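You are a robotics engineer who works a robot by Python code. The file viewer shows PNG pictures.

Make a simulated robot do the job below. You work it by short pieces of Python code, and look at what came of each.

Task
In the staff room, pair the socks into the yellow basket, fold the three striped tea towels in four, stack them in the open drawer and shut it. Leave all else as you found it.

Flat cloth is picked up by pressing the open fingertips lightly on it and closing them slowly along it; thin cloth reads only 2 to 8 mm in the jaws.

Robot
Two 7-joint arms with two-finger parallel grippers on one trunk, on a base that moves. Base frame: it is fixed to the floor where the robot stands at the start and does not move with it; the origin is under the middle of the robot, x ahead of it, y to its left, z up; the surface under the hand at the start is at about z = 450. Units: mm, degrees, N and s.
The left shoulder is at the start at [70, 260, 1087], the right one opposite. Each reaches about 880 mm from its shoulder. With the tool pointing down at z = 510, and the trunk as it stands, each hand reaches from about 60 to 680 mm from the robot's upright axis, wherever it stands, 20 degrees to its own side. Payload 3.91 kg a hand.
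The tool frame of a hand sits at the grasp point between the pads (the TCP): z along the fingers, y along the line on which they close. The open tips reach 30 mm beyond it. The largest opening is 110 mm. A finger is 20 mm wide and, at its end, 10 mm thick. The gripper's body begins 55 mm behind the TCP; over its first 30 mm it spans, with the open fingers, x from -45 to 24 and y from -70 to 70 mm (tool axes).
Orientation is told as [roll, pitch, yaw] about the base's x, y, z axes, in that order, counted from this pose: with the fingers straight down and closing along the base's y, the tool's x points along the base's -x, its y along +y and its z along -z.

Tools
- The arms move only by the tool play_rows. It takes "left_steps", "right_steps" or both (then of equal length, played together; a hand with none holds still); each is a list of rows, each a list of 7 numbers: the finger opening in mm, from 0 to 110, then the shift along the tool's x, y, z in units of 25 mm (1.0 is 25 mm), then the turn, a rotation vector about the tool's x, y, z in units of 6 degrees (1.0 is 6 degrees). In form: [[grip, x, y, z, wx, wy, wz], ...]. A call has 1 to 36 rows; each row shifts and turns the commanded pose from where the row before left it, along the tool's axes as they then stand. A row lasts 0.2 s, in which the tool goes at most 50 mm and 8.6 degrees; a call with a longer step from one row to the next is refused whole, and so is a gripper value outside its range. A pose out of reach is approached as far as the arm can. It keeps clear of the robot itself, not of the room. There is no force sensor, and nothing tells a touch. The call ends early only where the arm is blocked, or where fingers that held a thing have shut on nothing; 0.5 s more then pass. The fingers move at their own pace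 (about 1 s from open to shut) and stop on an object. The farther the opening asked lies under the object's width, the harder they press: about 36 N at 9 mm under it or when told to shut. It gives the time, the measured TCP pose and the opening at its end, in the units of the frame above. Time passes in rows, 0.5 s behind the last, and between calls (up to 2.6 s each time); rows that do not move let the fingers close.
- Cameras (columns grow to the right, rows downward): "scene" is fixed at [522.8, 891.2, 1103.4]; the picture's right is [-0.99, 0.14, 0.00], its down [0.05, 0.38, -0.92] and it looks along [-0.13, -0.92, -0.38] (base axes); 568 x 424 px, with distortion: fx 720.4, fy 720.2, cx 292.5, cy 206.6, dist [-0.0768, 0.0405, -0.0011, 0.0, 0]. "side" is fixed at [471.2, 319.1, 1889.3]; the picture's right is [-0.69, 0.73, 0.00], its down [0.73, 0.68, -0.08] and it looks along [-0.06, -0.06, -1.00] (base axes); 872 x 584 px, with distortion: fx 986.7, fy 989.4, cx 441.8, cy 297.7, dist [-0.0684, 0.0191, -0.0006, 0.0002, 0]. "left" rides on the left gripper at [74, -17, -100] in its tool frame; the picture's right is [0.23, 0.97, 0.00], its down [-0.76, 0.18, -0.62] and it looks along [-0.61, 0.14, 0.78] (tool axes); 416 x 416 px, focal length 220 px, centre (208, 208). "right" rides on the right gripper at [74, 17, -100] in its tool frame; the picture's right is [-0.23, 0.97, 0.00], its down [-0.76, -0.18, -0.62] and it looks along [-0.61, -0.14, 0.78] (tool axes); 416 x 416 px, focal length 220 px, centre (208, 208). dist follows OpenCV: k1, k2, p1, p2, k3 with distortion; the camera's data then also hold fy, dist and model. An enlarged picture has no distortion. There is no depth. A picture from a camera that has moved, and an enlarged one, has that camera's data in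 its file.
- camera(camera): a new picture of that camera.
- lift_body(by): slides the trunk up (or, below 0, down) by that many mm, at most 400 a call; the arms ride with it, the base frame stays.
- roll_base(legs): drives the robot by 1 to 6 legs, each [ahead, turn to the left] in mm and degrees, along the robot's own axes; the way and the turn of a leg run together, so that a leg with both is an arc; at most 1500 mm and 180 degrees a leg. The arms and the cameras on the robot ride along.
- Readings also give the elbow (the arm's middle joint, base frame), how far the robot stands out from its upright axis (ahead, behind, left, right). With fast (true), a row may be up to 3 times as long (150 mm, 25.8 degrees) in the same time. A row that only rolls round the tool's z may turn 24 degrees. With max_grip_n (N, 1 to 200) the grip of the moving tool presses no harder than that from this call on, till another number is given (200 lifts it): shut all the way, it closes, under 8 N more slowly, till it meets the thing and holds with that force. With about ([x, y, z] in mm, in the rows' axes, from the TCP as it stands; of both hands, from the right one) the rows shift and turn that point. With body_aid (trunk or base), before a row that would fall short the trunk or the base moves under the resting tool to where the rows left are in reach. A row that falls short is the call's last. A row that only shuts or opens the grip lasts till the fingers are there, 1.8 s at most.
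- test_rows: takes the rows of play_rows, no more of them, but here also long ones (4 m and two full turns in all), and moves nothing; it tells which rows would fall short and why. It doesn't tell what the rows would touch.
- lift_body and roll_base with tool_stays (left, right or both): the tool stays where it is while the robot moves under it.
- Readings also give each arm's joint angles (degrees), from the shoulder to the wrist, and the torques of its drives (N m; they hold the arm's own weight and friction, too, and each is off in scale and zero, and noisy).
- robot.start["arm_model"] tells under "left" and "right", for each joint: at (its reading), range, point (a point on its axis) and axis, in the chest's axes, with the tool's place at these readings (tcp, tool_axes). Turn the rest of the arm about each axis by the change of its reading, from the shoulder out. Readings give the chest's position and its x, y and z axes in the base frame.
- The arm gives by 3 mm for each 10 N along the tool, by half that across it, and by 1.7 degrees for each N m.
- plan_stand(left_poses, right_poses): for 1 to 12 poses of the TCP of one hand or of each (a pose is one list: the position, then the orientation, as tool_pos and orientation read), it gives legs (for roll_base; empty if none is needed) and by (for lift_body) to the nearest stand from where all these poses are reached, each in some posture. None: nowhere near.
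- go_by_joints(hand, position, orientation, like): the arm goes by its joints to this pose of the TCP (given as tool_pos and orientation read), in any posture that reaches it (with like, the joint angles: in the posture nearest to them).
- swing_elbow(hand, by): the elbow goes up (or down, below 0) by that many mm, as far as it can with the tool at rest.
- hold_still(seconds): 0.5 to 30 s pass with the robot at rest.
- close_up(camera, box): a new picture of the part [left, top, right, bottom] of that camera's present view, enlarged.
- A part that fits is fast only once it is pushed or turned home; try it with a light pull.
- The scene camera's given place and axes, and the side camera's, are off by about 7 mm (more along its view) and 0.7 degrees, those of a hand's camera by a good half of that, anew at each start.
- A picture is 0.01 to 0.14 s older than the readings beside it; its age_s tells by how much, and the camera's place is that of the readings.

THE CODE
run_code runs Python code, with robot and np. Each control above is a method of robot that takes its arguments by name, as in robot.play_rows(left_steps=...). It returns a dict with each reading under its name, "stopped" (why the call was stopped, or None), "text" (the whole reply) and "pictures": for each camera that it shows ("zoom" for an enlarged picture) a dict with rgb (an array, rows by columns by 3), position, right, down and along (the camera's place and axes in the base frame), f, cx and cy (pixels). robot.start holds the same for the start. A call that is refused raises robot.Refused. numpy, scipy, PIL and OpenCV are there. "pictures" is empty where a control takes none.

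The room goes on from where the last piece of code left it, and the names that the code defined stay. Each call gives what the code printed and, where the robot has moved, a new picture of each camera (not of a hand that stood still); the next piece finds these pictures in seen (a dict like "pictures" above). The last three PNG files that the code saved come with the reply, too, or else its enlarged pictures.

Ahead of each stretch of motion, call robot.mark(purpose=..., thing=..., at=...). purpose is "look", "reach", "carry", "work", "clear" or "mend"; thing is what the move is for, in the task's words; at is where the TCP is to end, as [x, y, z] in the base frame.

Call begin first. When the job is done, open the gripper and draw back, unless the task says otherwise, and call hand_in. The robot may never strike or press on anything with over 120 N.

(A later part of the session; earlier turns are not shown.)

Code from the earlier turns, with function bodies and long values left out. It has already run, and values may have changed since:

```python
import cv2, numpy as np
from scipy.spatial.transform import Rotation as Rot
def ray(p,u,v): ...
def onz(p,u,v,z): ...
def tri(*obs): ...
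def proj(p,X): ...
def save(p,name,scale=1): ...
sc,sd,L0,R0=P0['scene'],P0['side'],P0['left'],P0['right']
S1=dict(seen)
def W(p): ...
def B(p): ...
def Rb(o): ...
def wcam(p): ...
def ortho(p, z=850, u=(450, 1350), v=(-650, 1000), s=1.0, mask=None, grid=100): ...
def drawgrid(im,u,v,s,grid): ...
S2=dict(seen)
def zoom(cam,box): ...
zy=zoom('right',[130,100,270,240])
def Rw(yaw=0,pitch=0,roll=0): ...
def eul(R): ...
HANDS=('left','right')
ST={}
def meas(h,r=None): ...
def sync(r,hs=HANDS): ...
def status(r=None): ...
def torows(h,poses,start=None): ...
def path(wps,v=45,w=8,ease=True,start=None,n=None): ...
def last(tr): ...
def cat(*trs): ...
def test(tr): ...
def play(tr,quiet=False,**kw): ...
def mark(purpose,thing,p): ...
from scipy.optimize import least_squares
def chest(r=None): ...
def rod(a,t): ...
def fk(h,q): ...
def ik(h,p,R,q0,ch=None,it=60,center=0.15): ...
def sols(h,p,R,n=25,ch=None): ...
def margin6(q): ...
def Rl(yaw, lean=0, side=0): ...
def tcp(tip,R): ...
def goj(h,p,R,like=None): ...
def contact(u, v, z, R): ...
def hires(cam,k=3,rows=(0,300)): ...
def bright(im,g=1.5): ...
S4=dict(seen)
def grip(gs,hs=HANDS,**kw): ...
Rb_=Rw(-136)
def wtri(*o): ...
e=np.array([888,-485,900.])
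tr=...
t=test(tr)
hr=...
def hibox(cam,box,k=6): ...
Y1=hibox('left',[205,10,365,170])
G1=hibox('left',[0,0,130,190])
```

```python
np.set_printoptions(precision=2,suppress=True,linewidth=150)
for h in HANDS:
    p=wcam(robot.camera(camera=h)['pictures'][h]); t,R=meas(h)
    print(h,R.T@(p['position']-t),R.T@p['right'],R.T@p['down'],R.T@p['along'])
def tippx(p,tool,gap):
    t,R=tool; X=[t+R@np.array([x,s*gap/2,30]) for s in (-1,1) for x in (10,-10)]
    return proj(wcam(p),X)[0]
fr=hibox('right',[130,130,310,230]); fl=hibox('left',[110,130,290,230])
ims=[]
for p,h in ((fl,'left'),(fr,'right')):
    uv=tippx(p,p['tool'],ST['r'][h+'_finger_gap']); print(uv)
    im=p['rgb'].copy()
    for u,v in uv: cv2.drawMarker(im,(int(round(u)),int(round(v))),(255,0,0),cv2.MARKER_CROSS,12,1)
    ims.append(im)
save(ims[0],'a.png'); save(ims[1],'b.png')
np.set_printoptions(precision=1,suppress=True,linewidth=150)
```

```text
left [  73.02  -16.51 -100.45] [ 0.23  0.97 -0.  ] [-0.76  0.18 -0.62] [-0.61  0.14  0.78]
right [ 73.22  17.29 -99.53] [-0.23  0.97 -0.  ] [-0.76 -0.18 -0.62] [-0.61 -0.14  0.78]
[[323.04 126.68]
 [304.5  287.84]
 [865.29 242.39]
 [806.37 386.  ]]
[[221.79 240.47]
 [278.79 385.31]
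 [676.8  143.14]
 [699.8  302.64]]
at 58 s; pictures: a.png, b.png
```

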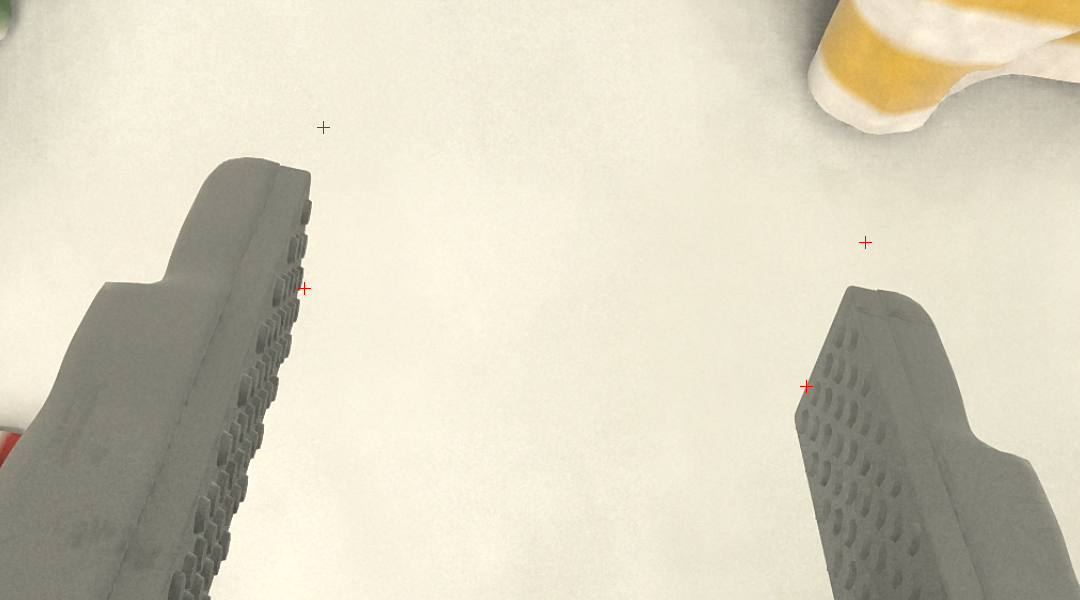

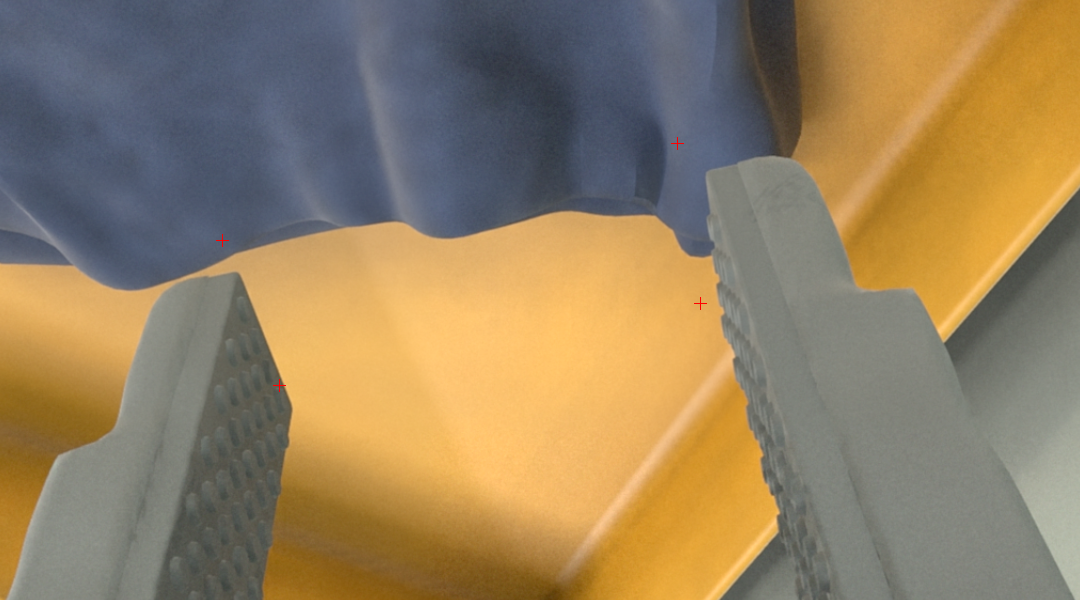

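```python
CAL={'left':np.zeros(6),'right':np.zeros(6),'side':np.zeros(6),'scene':np.zeros(6)}
def corr(p,name,c=None):
    c=CAL[name] if c is None else c
    A=np.array([p['right'],p['down'],p['along']],float).T
    q=dict(p); q['position']=np.array(p['position'],float)+A@c[:3]
    A2=A@Rot.from_rotvec(np.radians(c[3:])).as_matrix()
    q['right'],q['down'],q['along']=A2.T
    return q
def toolcam(name,k=1,x0=0,y0=0):
    p=wcam(fl if name=='left' else fr); t,R=p['tool']
    return dict(position=R.T@(p['position']-t),right=R.T@p['right'],down=R.T@p['down'],along=R.T@p['along'],f=220*k,cx=(208-x0)*k,cy=(208-y0)*k)
# exact nominal from the start reading
tipobs=[('left',toolcam('left',6,110,130),60.2,[(-1,1,310,172),(1,1,849,286),(1,-1,795,418)]),
        ('right',toolcam('right',6,130,130),50.4,[(-1,1,238,273),(-1,-1,292,407),(1,1,707,172)]),
        ('left',toolcam('left',3),109.9,[(-1,1,368,450),(-1,-1,370,528),(1,1,851,555),(1,-1,820,616)]),
        ('right',toolcam('right',1),109.9,[(-1,1,128,184.5),(-1,-1,139.5,205),(1,1,296.3,148)])]
def scl(p,k):
    q=dict(p); q['f']=p['f']*k; q['cx']=p['cx']*k; q['cy']=p['cy']*k; return q
pts={'W1':[('right',scl(S4['right'],3),901,299),('left',Y1,534,805),('right',scl(zy,1.2),200,182)],
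     'Yc':[('right',scl(S4['right'],3),875,557),('left',Y1,770,809),('right',scl(zy,1.2),70,201)],
     'W2':[('left',Y1,211,112),('right',scl(zy,1.2),402,388)],
     'cuff':[('right',scl(S4['right'],3),739,237),('right',scl(zy,1.2),217,110),('right',scl(S2['right'],2.5),671,603)],
     'toe1':[('left',scl(S4['left'],3),503,131),('right',scl(S2['right'],2.5),844,328)],
     'toe2':[('left',scl(S4['left'],3),448,277),('right',scl(S2['right'],2.5),819,291)],
     'tab':[('left',scl(S1['left'],2.5),493,147),('left',scl(S4['left'],3),792,783),('left',L0,186.5,91.5),('side',S1['side'],607,396),('scene',sc,443,296)],
     'dr1':[('side',sd,202,365),('scene',sc,104,167),('left',scl(S1['left'],2.5),74,389)],
     'dr2':[('side',S2['side'],473,208),('scene',S2['scene'],414,175)],
     'dr3':[('side',sd,256,372),('scene',sc,131,287),('left',scl(S1['left'],2.5),180,331)]}
del pts['dr2']
names=list(pts); X0=np.array([tri(*[o[1:] for o in pts[n]])[0] for n in names])
cams=['left','right','side','scene']
def res(x,show=False):
    C={n:x[6*i:6*i+6] for i,n in enumerate(cams)}; hw=x[24]; X=x[25:].reshape(-1,3); r=[]
    for n in cams:
        s=(2.5,0.3) if n in HANDS else (5,0.5); r+=list(C[n][:3]/s[0])+list(C[n][3:]/s[1])
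    r.append((hw-9.5)/1)
    for n,cam,gap,obs in tipobs:
        q=corr(cam,n,C[n])
        for sy,sx,u,v in obs:
            e=(proj(q,[sx*hw,sy*gap/2,30])[0][0]-[u,v])/q['f']*220; r+=list(e/0.8)
            if show: print(n,'tip',e)
    for nm,P in zip(names,X):
        for n,p,u,v in pts[nm]:
            q=corr(p,n,C[n]); e=(proj(q,P)[0][0]-[u,v])/q['f']*220; r+=list(e/0.6)
            if show: print(nm,n,e)
        zk={'tab':850,'cuff':853,'toe1':853,'toe2':853}.get(nm)
        if zk: r.append((P[2]-zk)/1.0)
    return np.array(r)
s=least_squares(res,np.concatenate([np.zeros(24),[9.5],X0.ravel()]),loss='soft_l1')
res(s.x,True)
for i,n in enumerate(cams): CAL[n]=s.x[6*i:6*i+6].copy(); print(n,np.round(CAL[n],2).tolist())
print(s.x[24]); 
for n,P in zip(names,s.x[25:].reshape(-1,3)): print(n,W(P))
```

```text
left tip [0.9 0.1]
left tip [-0.3 -0.2]
left tip [-0.4 -0.6]
right tip [ 0.4 -0.4]
right tip [ 0.2 -0.2]
right tip [-1.1  0.2]
left tip [-0.2  0.3]
left tip [-0.9 -0.1]
left tip [ 0.9 -0.5]
left tip [ 0.2 -0.2]
right tip [ 0.2 -0.5]
right tip [0.2 0.3]
right tip [-0.7  0.4]
W1 right [ 0.  -0.2]
W1 left [0.  0.2]
W1 right [-0.7  0.1]
Yc right [0.1 0. ]
Yc left [-0.2  0.2]
Yc right [-0.2  0.2]
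W2 left [-0.1  0.1]
W2 right [-0.1  0.2]
cuff right [ 0.1 -0.1]
cuff right [-0.5 -0.1]
cuff right [ 0.3 -0. ]
toe1 left [0.  0.1]
toe1 right [0.5 0.2]
toe2 left [0.1 0.2]
toe2 right [0.7 0.1]
tab left [ 0.4 -2.3]
tab left [0.8 0.4]
tab left [-0.2  0.2]
tab side [ 0.  -0.2]
tab scene [0.  0.1]
dr1 side [-0.2 -0.2]
dr1 scene [ 0.3 -0. ]
dr1 left [0.1 0.1]
dr3 side [0.2 0.7]
dr3 scene [-0.6 -0.1]
dr3 left [-0.1 -0.5]
left [-0.84, -3.33, -2.28, 0.18, 0.8, 0.02]
right [-2.93, -3.28, 1.45, -0.13, 0.29, 0.21]
side [0.46, 0.03, -0.32, -0.15, 0.12, -0.27]
scene [-2.62, -0.52, -0.89, 0.12, -0.67, 0.29]
9.37022942911187
W1 [952.   96.3 859.9]
Yc [947.4  12.4 855.6]
W2 [1144.5  197.3  860.9]
cuff [913.4 118.5 853. ]
toe1 [604.4 283.3 852.4]
toe2 [567.6 260.  852.3]
tab [ 537.  -235.   849.5]
dr1 [ 283.2 -582.4  847.2]
dr3 [ 311.3 -558.2  715.1]
at 58 s; pictures: none, as the robot has not moved
```

```python
_hires,_hibox=hires,hibox
def hires(cam,k=3,rows=(0,300)): return hibox(cam,[0,rows[0],416,rows[1]],k)
def hibox(cam,box,k=6): return corr(_hibox(cam,box,k),cam)
def cur(cam): return corr(robot.camera(camera=cam)['pictures'][cam],cam)
Y1=corr(Y1,'left'); G1=corr(G1,'left')
print('far edge',W(onz(Y1,10,96,850)),W(onz(Y1,950,106,850)))
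Ry=Rw(-225); g0=contact(955,20,850,Ry)
tr=path({'right':[([900,-250,1040],Rw(-172),36),([945,-30,990],Rw(-215),36),(g0+[0,0,60],Ry,36)]})
t=test(tr)
if 'every row' in t['text']:
    mark('reach','yellow tea towel (corner)',g0); play(tr)
    Y2=hires('right',3); save(Y2,'a.png'); save(ortho(Y2,z=855,u=(900,1100),v=(-40,200),s=4,grid=20),'b.png')
```

```text
far edge [1153.8  252.4  850. ] [1154.4  -38.5  850. ]
TEST n=13: every row is in reach
left pos [ 899.4  301.8 1149.2] ypr [165.1  28.   -0.1] gap 60.2 err [-0.6  1.8 -0.8] q [105.6, 28.4, -111.5, 124.8, -65.6, -24.1, -11.3]
right pos [954.3  20.9 940.1] ypr [135.1   0.2   0. ] gap 36.4 err [-0.7  0.9  0.1] q [76.6, 8.8, -104.5, 64.3, -69.6, -5.1, 11.0]
t 60.8 stopped None
at 61 s; pictures: scene, right, side, a.png, b.png
```

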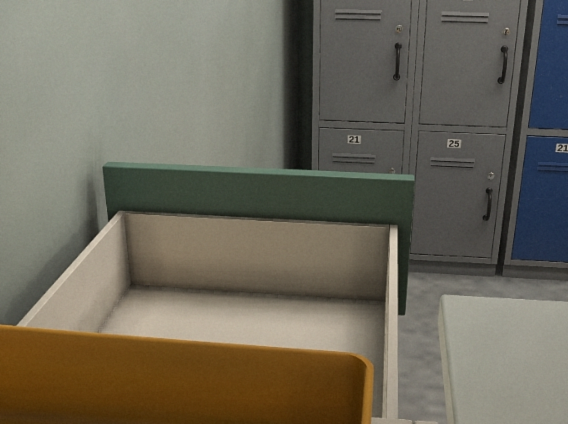

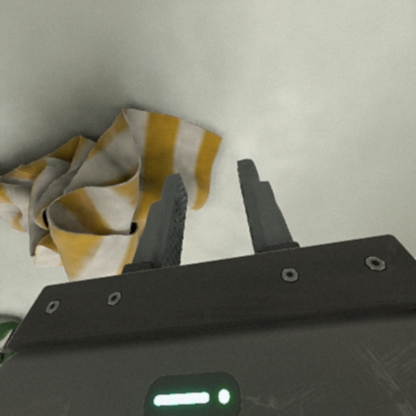

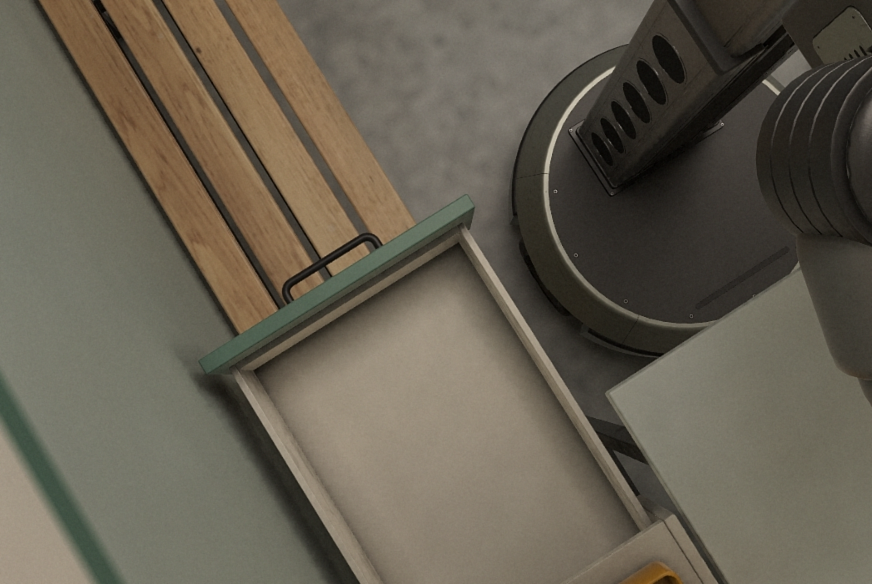

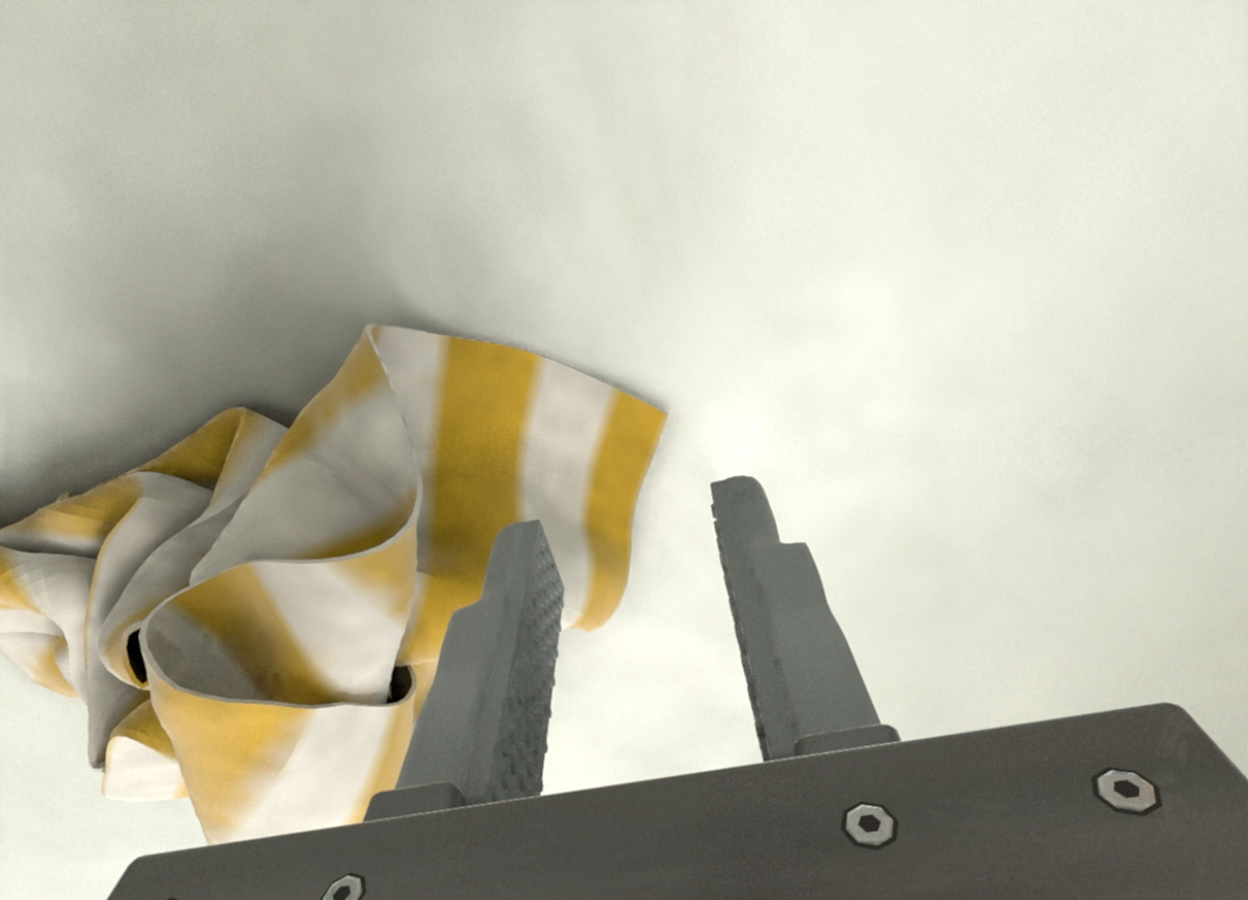

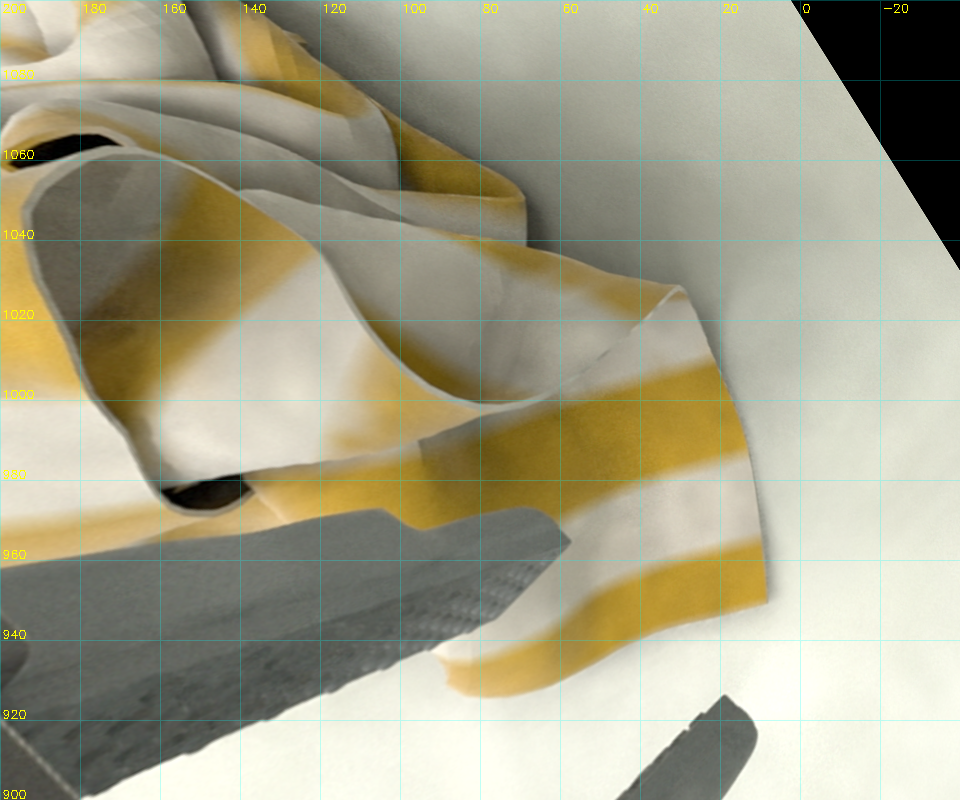

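```python
g0=contact(958,20,849.3,Ry)
play(path({'right':[(g0+[0,0,12],Ry,36),(g0,Ry,36)]},v=[20,6]))
mark('work','yellow tea towel (pinch corner)',g0)
grip([22,0],['right'])
z=hibox('right',[130,100,290,220],4); save(z,'a.png')
```

```text
left pos [ 898.3  301.9 1149.6] ypr [165.1  28.1  -0.1] gap 60.2 err [-1.7  1.9 -0.4] q [105.5, 28.3, -111.5, 124.8, -65.6, -24.2, -11.3]
right pos [958.1  20.7 882.5] ypr [135.2   0.3  -0.3] gap 36.4 err [0.1 0.7 3.2] q [71.1, 5.1, -107.5, 52.8, -63.3, -4.1, 4.3]
t 62.2 stopped None
left pos [ 898.8  302.3 1149.2] ypr [165.2  28.1   0. ] gap 60.2 err [-1.2  2.3 -0.8] q [105.6, 28.3, -111.5, 124.8, -65.6, -24.1, -11.2]
right pos [959.2  22.1 882.6] ypr [135.1   0.   -0.2] gap 0.0 err [1.2 2.1 3.3] q [71.1, 4.8, -107.5, 52.1, -63.4, -3.7, 4.1]
t 63.2 stopped None
at 63 s; pictures: scene, right, side, a.png
```

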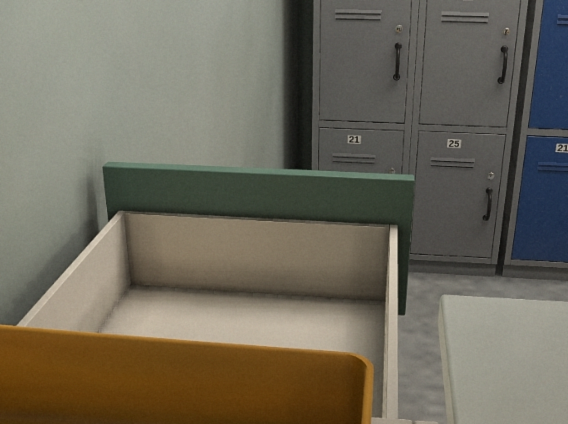

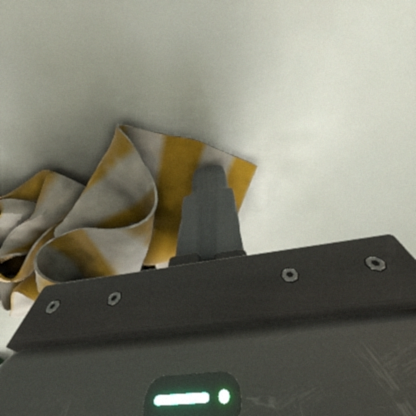

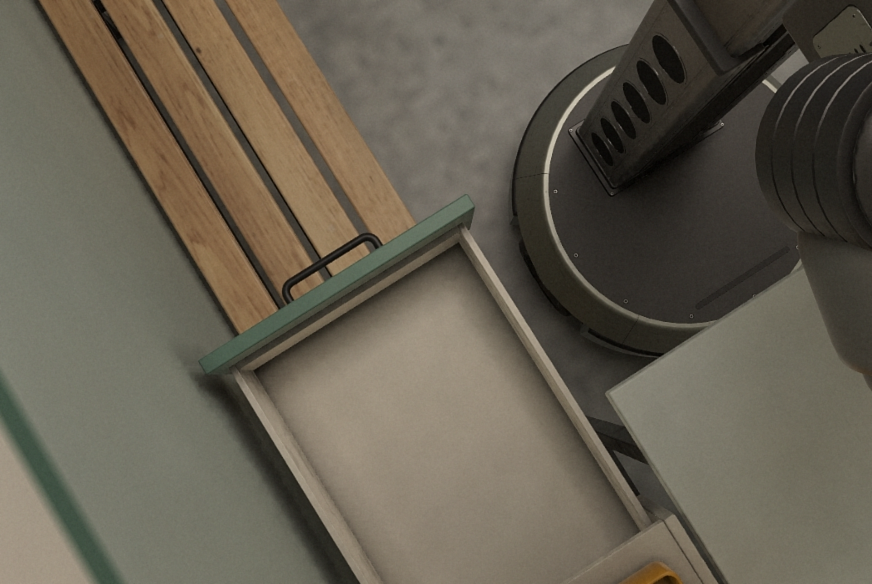

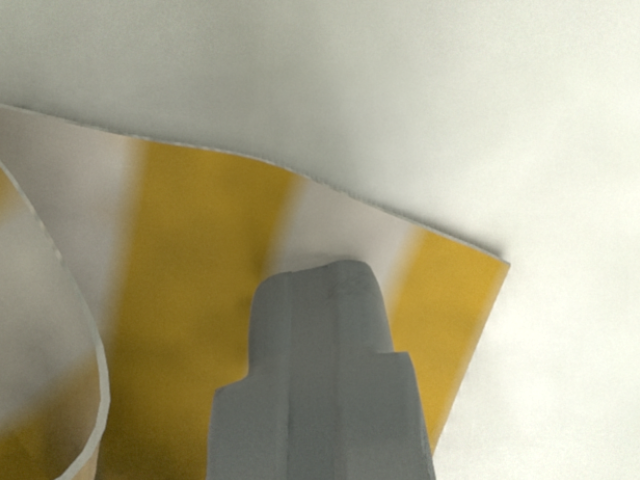

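```python
c=W(onz(z,509,264,852.5)); print(c)
d=np.array([0.707,0.707,0]); g=c+d*37
g1=contact(g[0],g[1],850,Ry)
mark('mend','yellow tea towel (pinch corner)',g1)
tr={'right':[(g0+[0,0,9],Ry,0),(g1+[0,0,9],Ry,38),(g1+[0,0,9.2],Ry,38),(g1+[0,0,7],Ry,38),(g1+[0,0,4],Ry,38),(g1,Ry,38)]}
play(tr)
z=hibox('right',[130,100,290,220],4); save(z,'a.png')
grip([28,16,0,0],['right'])
z=hibox('right',[130,100,290,220],4); save(z,'b.png')
```

```text
[939.5  -2.5 852.5]
left pos [ 898.3  301.8 1149.6] ypr [165.1  28.1  -0.1] gap 60.2 err [-1.7  1.8 -0.4] q [105.5, 28.3, -111.5, 124.8, -65.6, -24.2, -11.3]
right pos [965.7  24.  883.4] ypr [135.1   0.   -0.5] gap 37.8 err [0.  0.4 3.4] q [71.1, 3.7, -107.7, 49.2, -63.2, -2.5, 2.6]
t 64.8 stopped None
left pos [ 899.   302.1 1149.2] ypr [165.1  28.1   0. ] gap 60.2 err [-1.   2.1 -0.8] q [105.6, 28.3, -111.5, 124.8, -65.6, -24.1, -11.2]
right pos [966.5  24.6 883.1] ypr [135.    0.1  -0.1] gap 2.1 err [0.8 1.  3.1] q [71.1, 3.2, -107.8, 48.4, -63.6, -2.2, 2.5]
t 66.8 stopped None
at 67 s; pictures: scene, right, side, a.png, b.png
```

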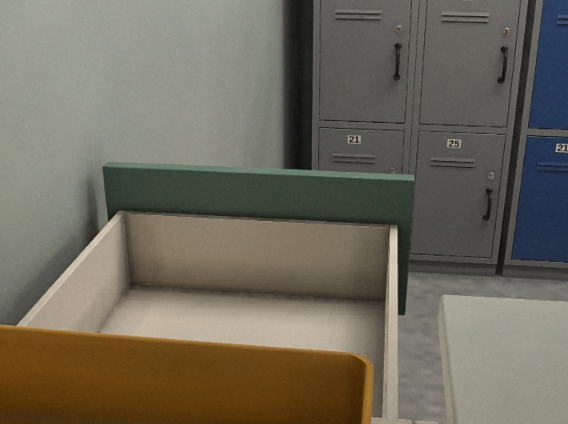

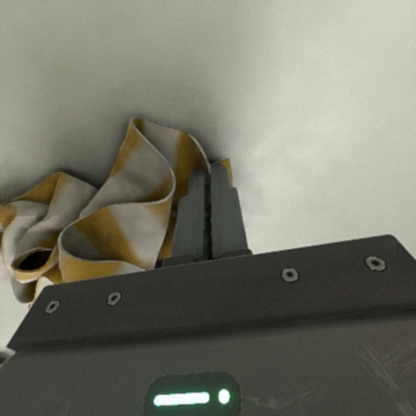

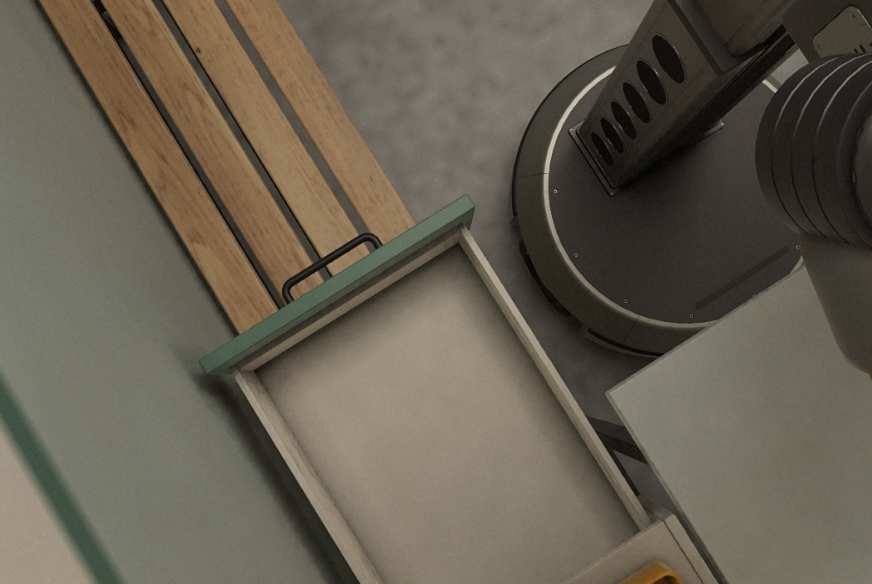

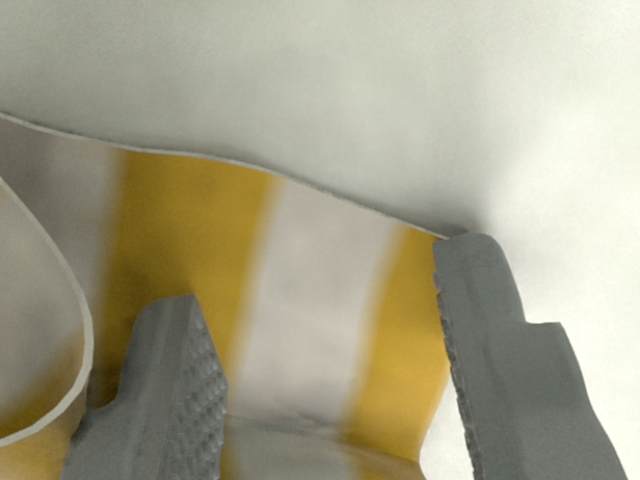

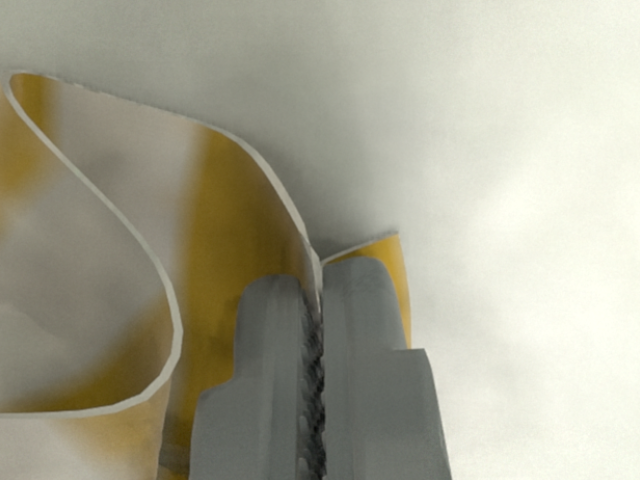

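```python
RH=Rl(-135,-55); pH=np.array([890,50,1380.])
RLv=Rl(-248,-92); pLv=np.array([790,350,1130.])
tr=path({'right':[([958,22,990],Rl(-215,-5)),([920,35,1180],Rl(-175,-25)),(pH,RH)],
         'left':[([880,330,1145],Rl(-208,-42)),([830,350,1135],Rl(-228,-68)),(pLv,RLv)]},v=35)
t=test(tr)
if 'every row' in t['text']:
    mark('work','yellow tea towel (lift by corner)',pH); play(tr)
    Y3=hires('left',3); Y4=hires('right',3); save(Y3,'a.png'); save(Y4,'b.png')
```

```text
TEST n=16: every row is in reach
left pos [ 788.9  351.6 1129.4] ypr [-71.6  88.1 175.9] gap 60.2 err [-1.1  1.6 -0.6] q [48.8, 70.2, -100.7, 121.6, 24.4, 23.6, -128.3]
right pos [ 889.1   49.5 1380.5] ypr [-135.    55.2    0.1] gap 2.1 err [-0.9 -0.5  0.5] q [119.1, 39.7, -91.7, 131.0, -52.1, -15.0, -39.2]
t 70.6 stopped None
at 72 s; pictures: scene, right, left, side, a.png, b.png
```

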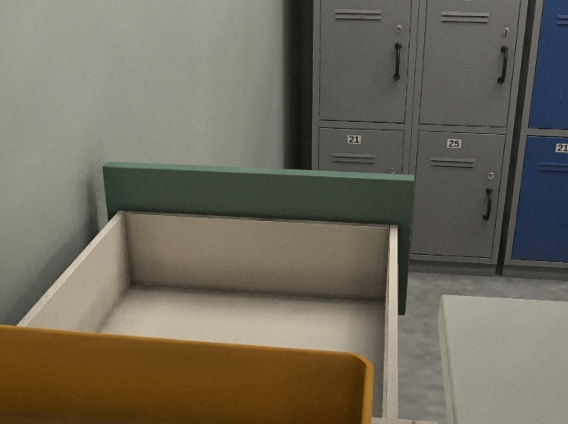

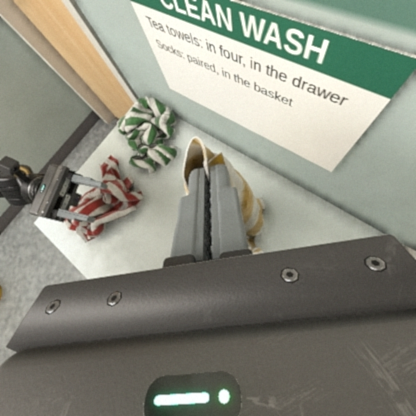

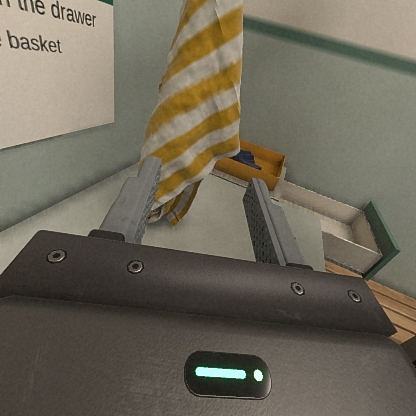

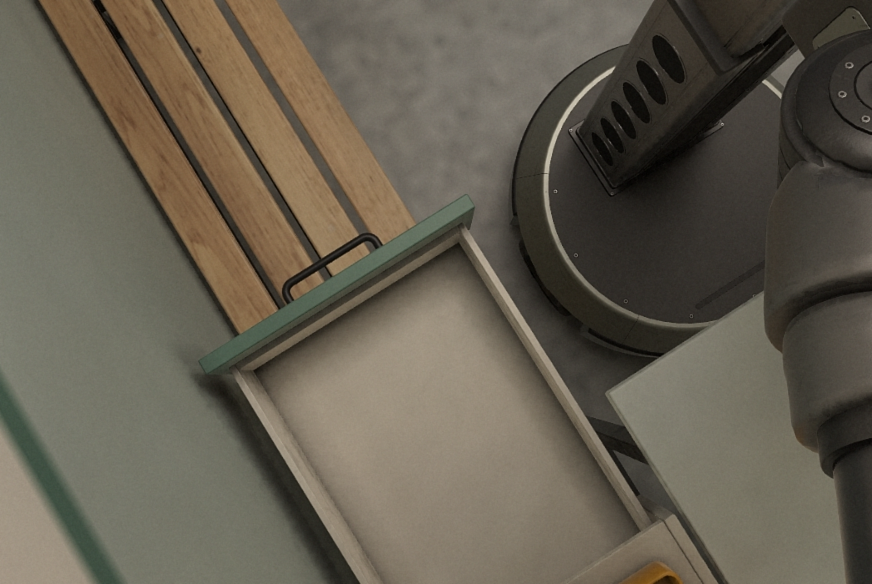

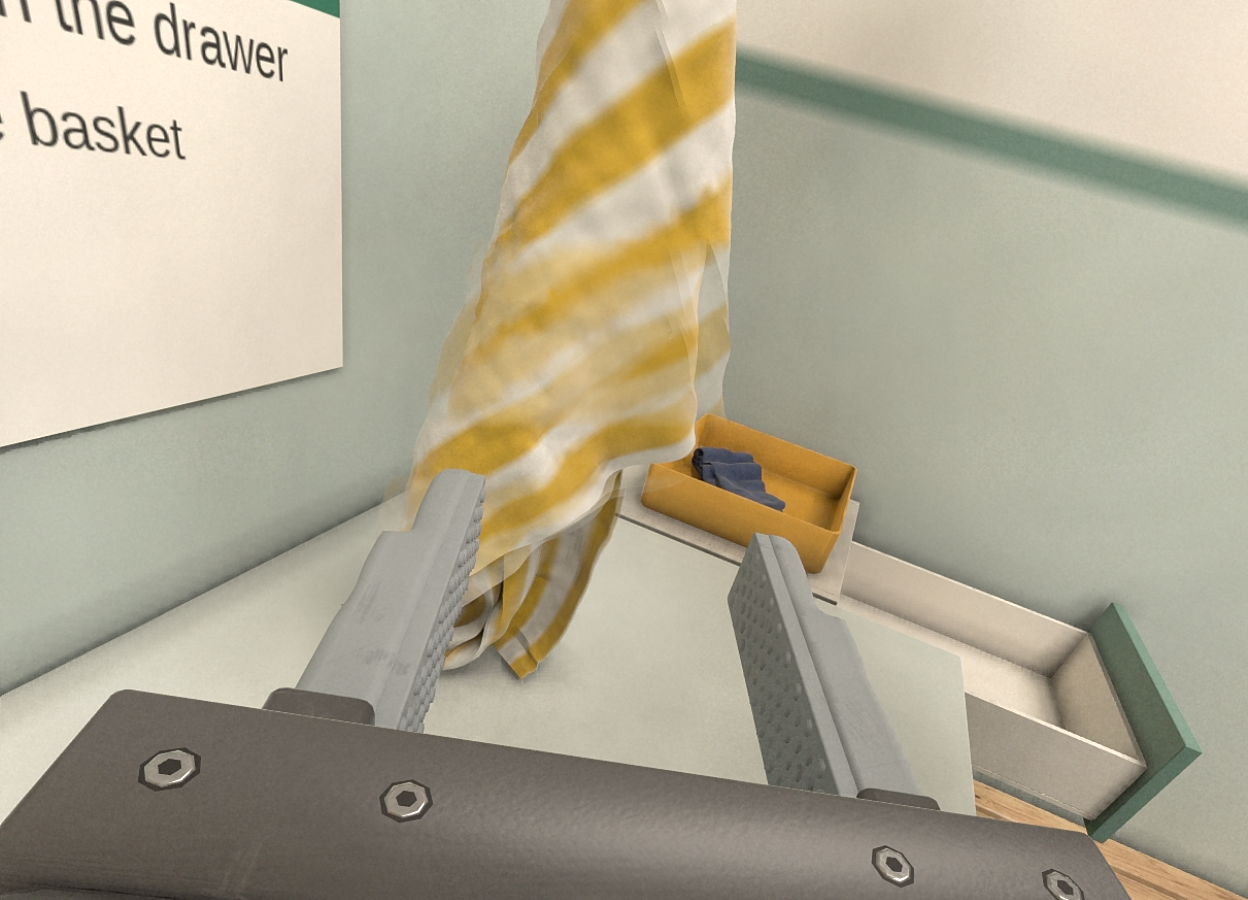

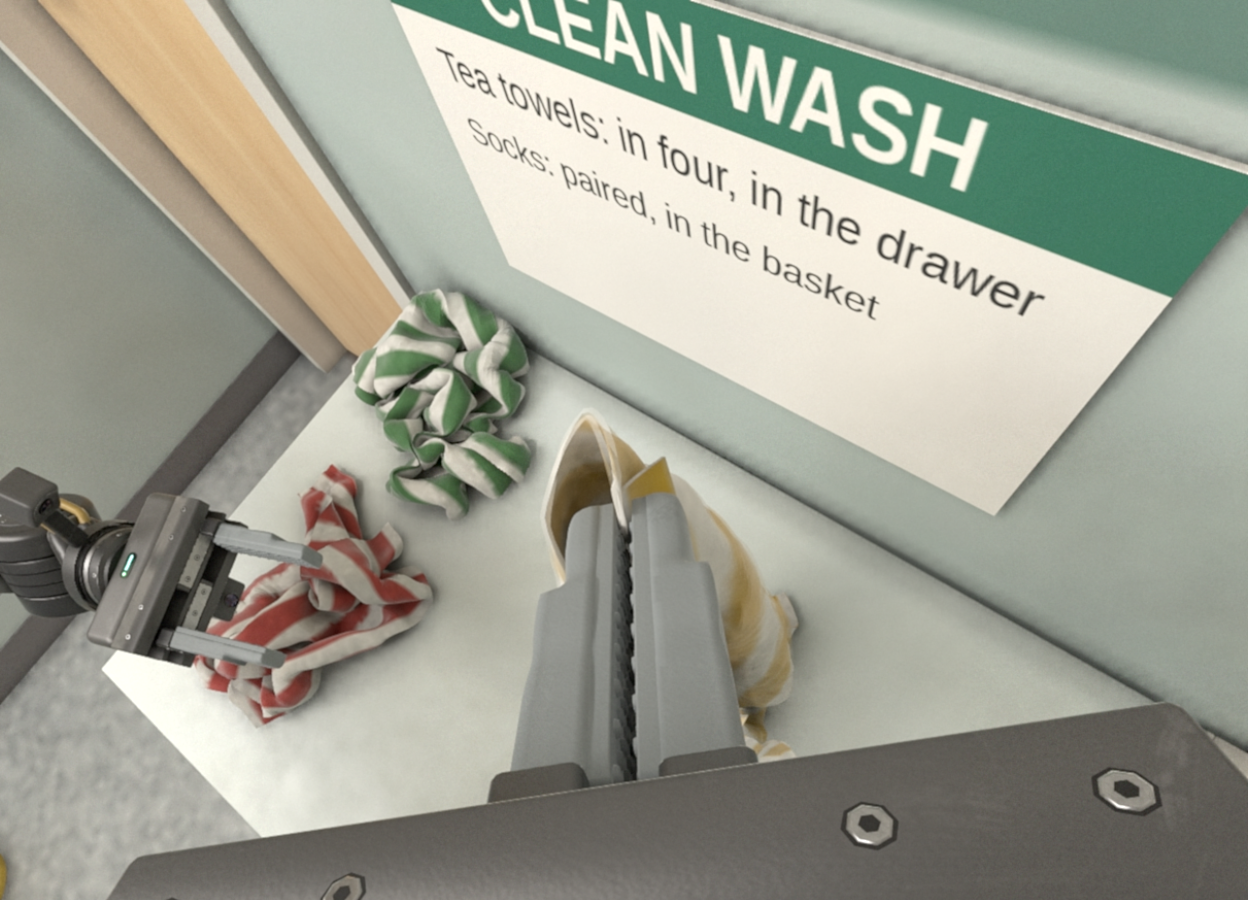

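```python
r=robot.hold_still(seconds=1.5); ST['r']=r
Y3=hibox('left',[110,0,270,250],4); Y4=hibox('right',[160,120,290,270],6); save(Y3,'a.png'); save(Y4,'b.png')
```

```text
at 77 s; pictures: scene, side, a.png, b.png
```

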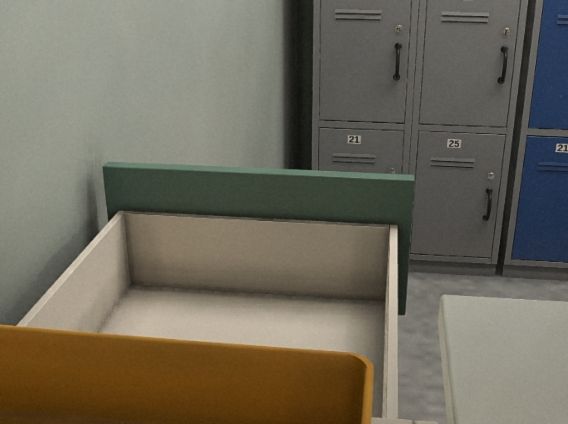

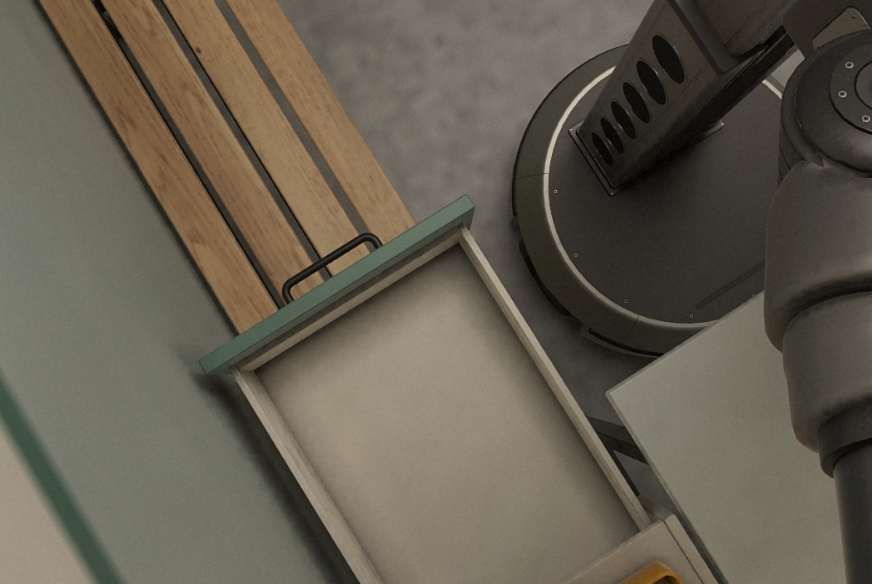

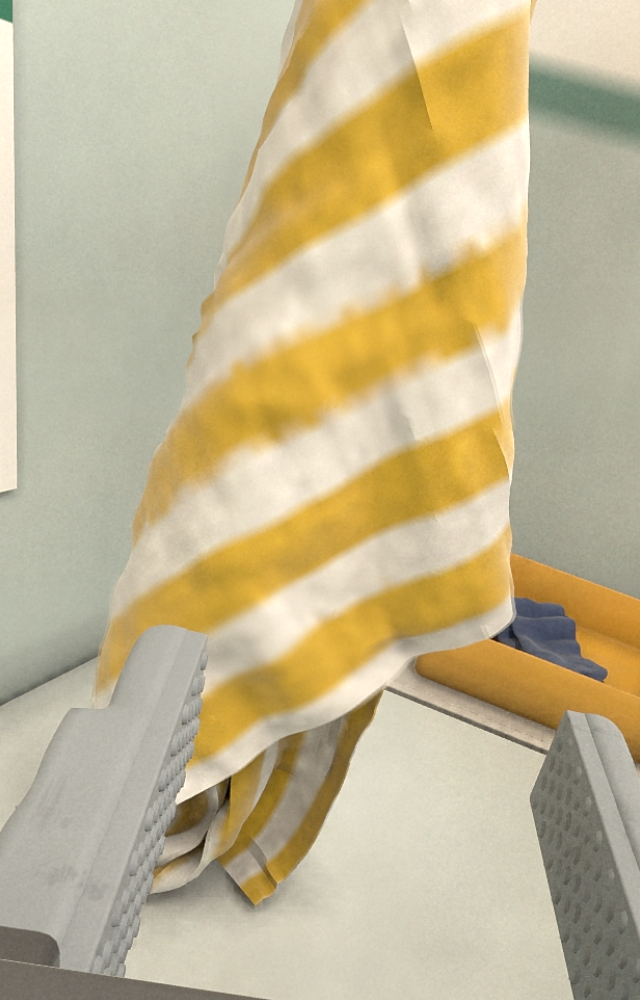

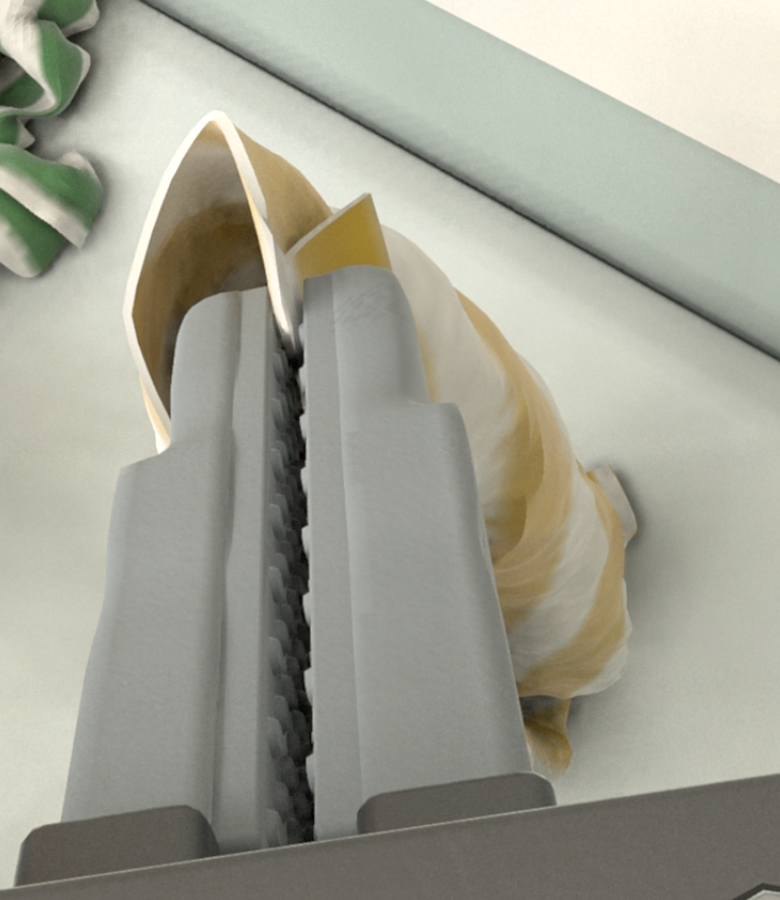

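```python
print(wtri((Y3,257,906),(Y4,565,774)))
for z in (855,880,910): print(z,W(onz(Y3,257,906,z)),W(onz(Y4,565,774,z)),W(onz(Y3,160,892,z)),W(onz(Y4,636,525,z)))
def onplane(p,u,v,n,pt):
    o,d=ray(wcam(p),u,v); n=np.array(n,float); return o+d*((np.array(pt)-o)@n)/(d@n)
for V in (30,70,110): print(V,onplane(Y3,514,618,[0,1,0],[0,V,0]))
Y5=hibox('left',[140,160,215,235],6); save(Y5,'a.png',2)
```

```text
(array([927.6,  37.1, 805.3]), [3.9, 3.9])
855 [904.1  88.4 855. ] [927.3  36.4 855. ] [954.8 111.5 855. ] [1047.3   75.8  855. ]
880 [894.2 114.6 880. ] [925.2  35.6 880. ] [941.3 136.  880. ] [1040.6   73.4  880. ]
910 [882.4 146.1 910. ] [922.7  34.5 910. ] [925.1 165.5 910. ] [1032.5   70.5  910. ]
30 [ 824.1   30.  1050.2]
70 [ 818.7   70.  1064.6]
110 [ 813.2  110.  1079.1]
at 77 s; pictures: a.png
```

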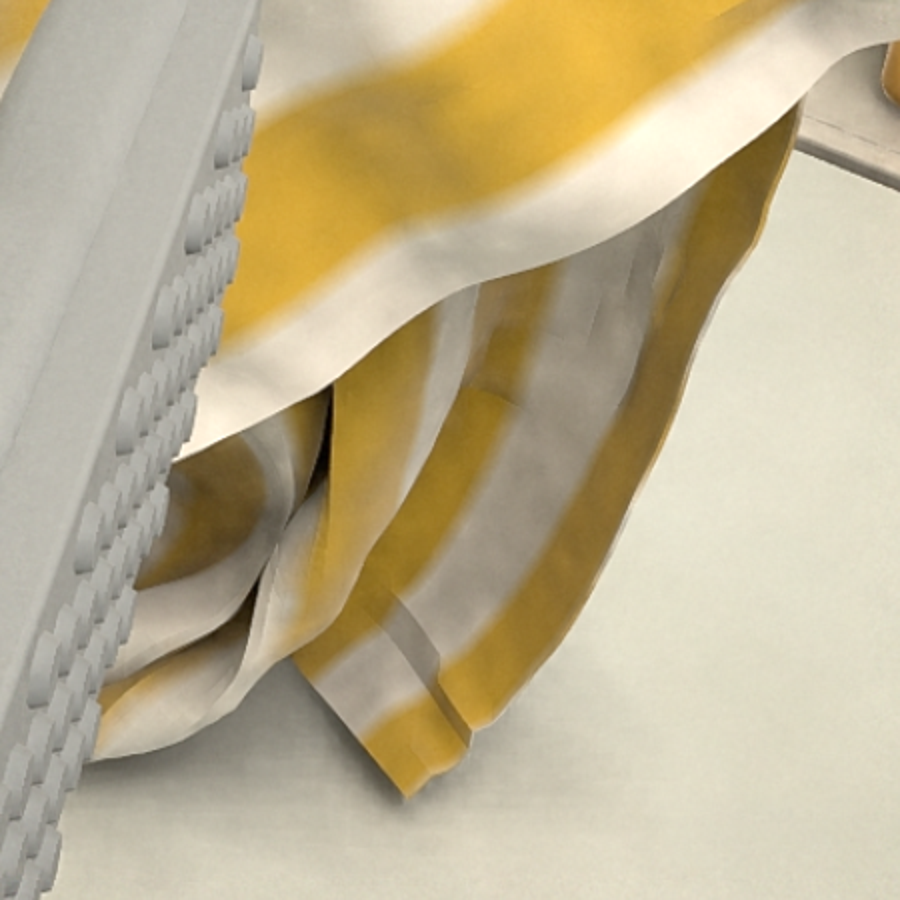

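```python
RH=Rl(-165,-70); tip=np.array([915,60,1470.]); pH=tcp(tip,RH)
tr=path({'right':[(pH,RH)]},v=15,w=4)
t=test(tr)
if 'every row' in t['text']:
    mark('work','yellow tea towel (lift by corner)',pH); play(tr); ST['r']=robot.hold_still(seconds=2)
```

```text
TEST n=10: every row is in reach
left pos [ 788.5  351.8 1129.1] ypr [-72.9  88.1 174.6] gap 60.2 err [-1.5  1.8 -0.9] q [48.8, 70.2, -100.7, 121.7, 24.3, 23.5, -128.2]
right pos [ 886.6   52.9 1480.5] ypr [-164.5   70.     0.5] gap 2.1 err [-1.2  0.2  0.2] q [146.5, 19.1, -104.4, 134.3, -70.8, -27.2, 14.4]
t 79.4 stopped None
at 81 s; pictures: scene, right, side
```

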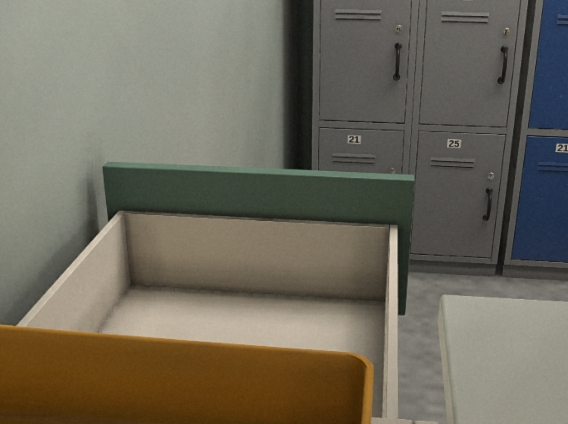

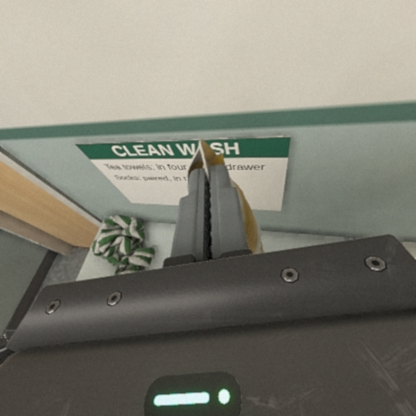

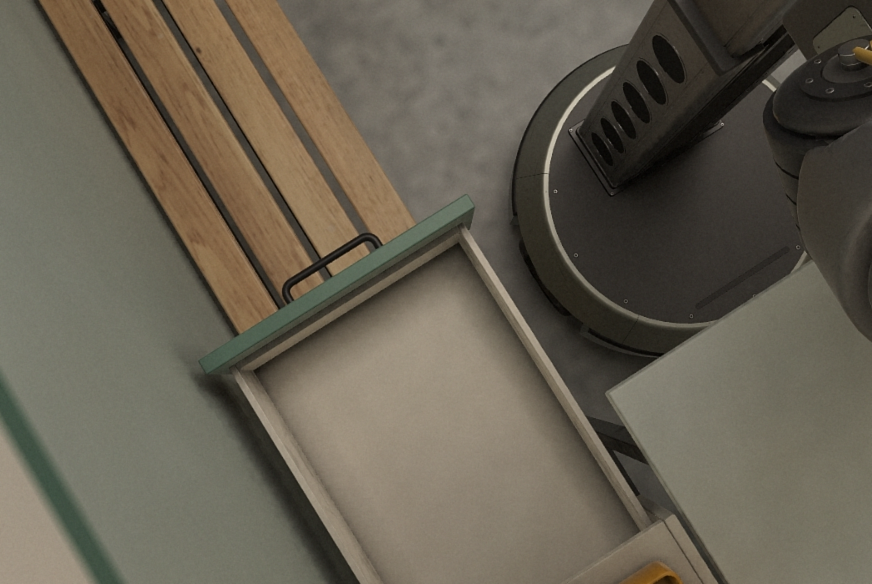

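```python
Y5=hibox('left',[110,60,270,260],5); save(Y5,'a.png')
Y6=hibox('right',[120,120,290,270],5); save(Y6,'b.png')
```

```text
at 84 s; pictures: a.png, b.png
```

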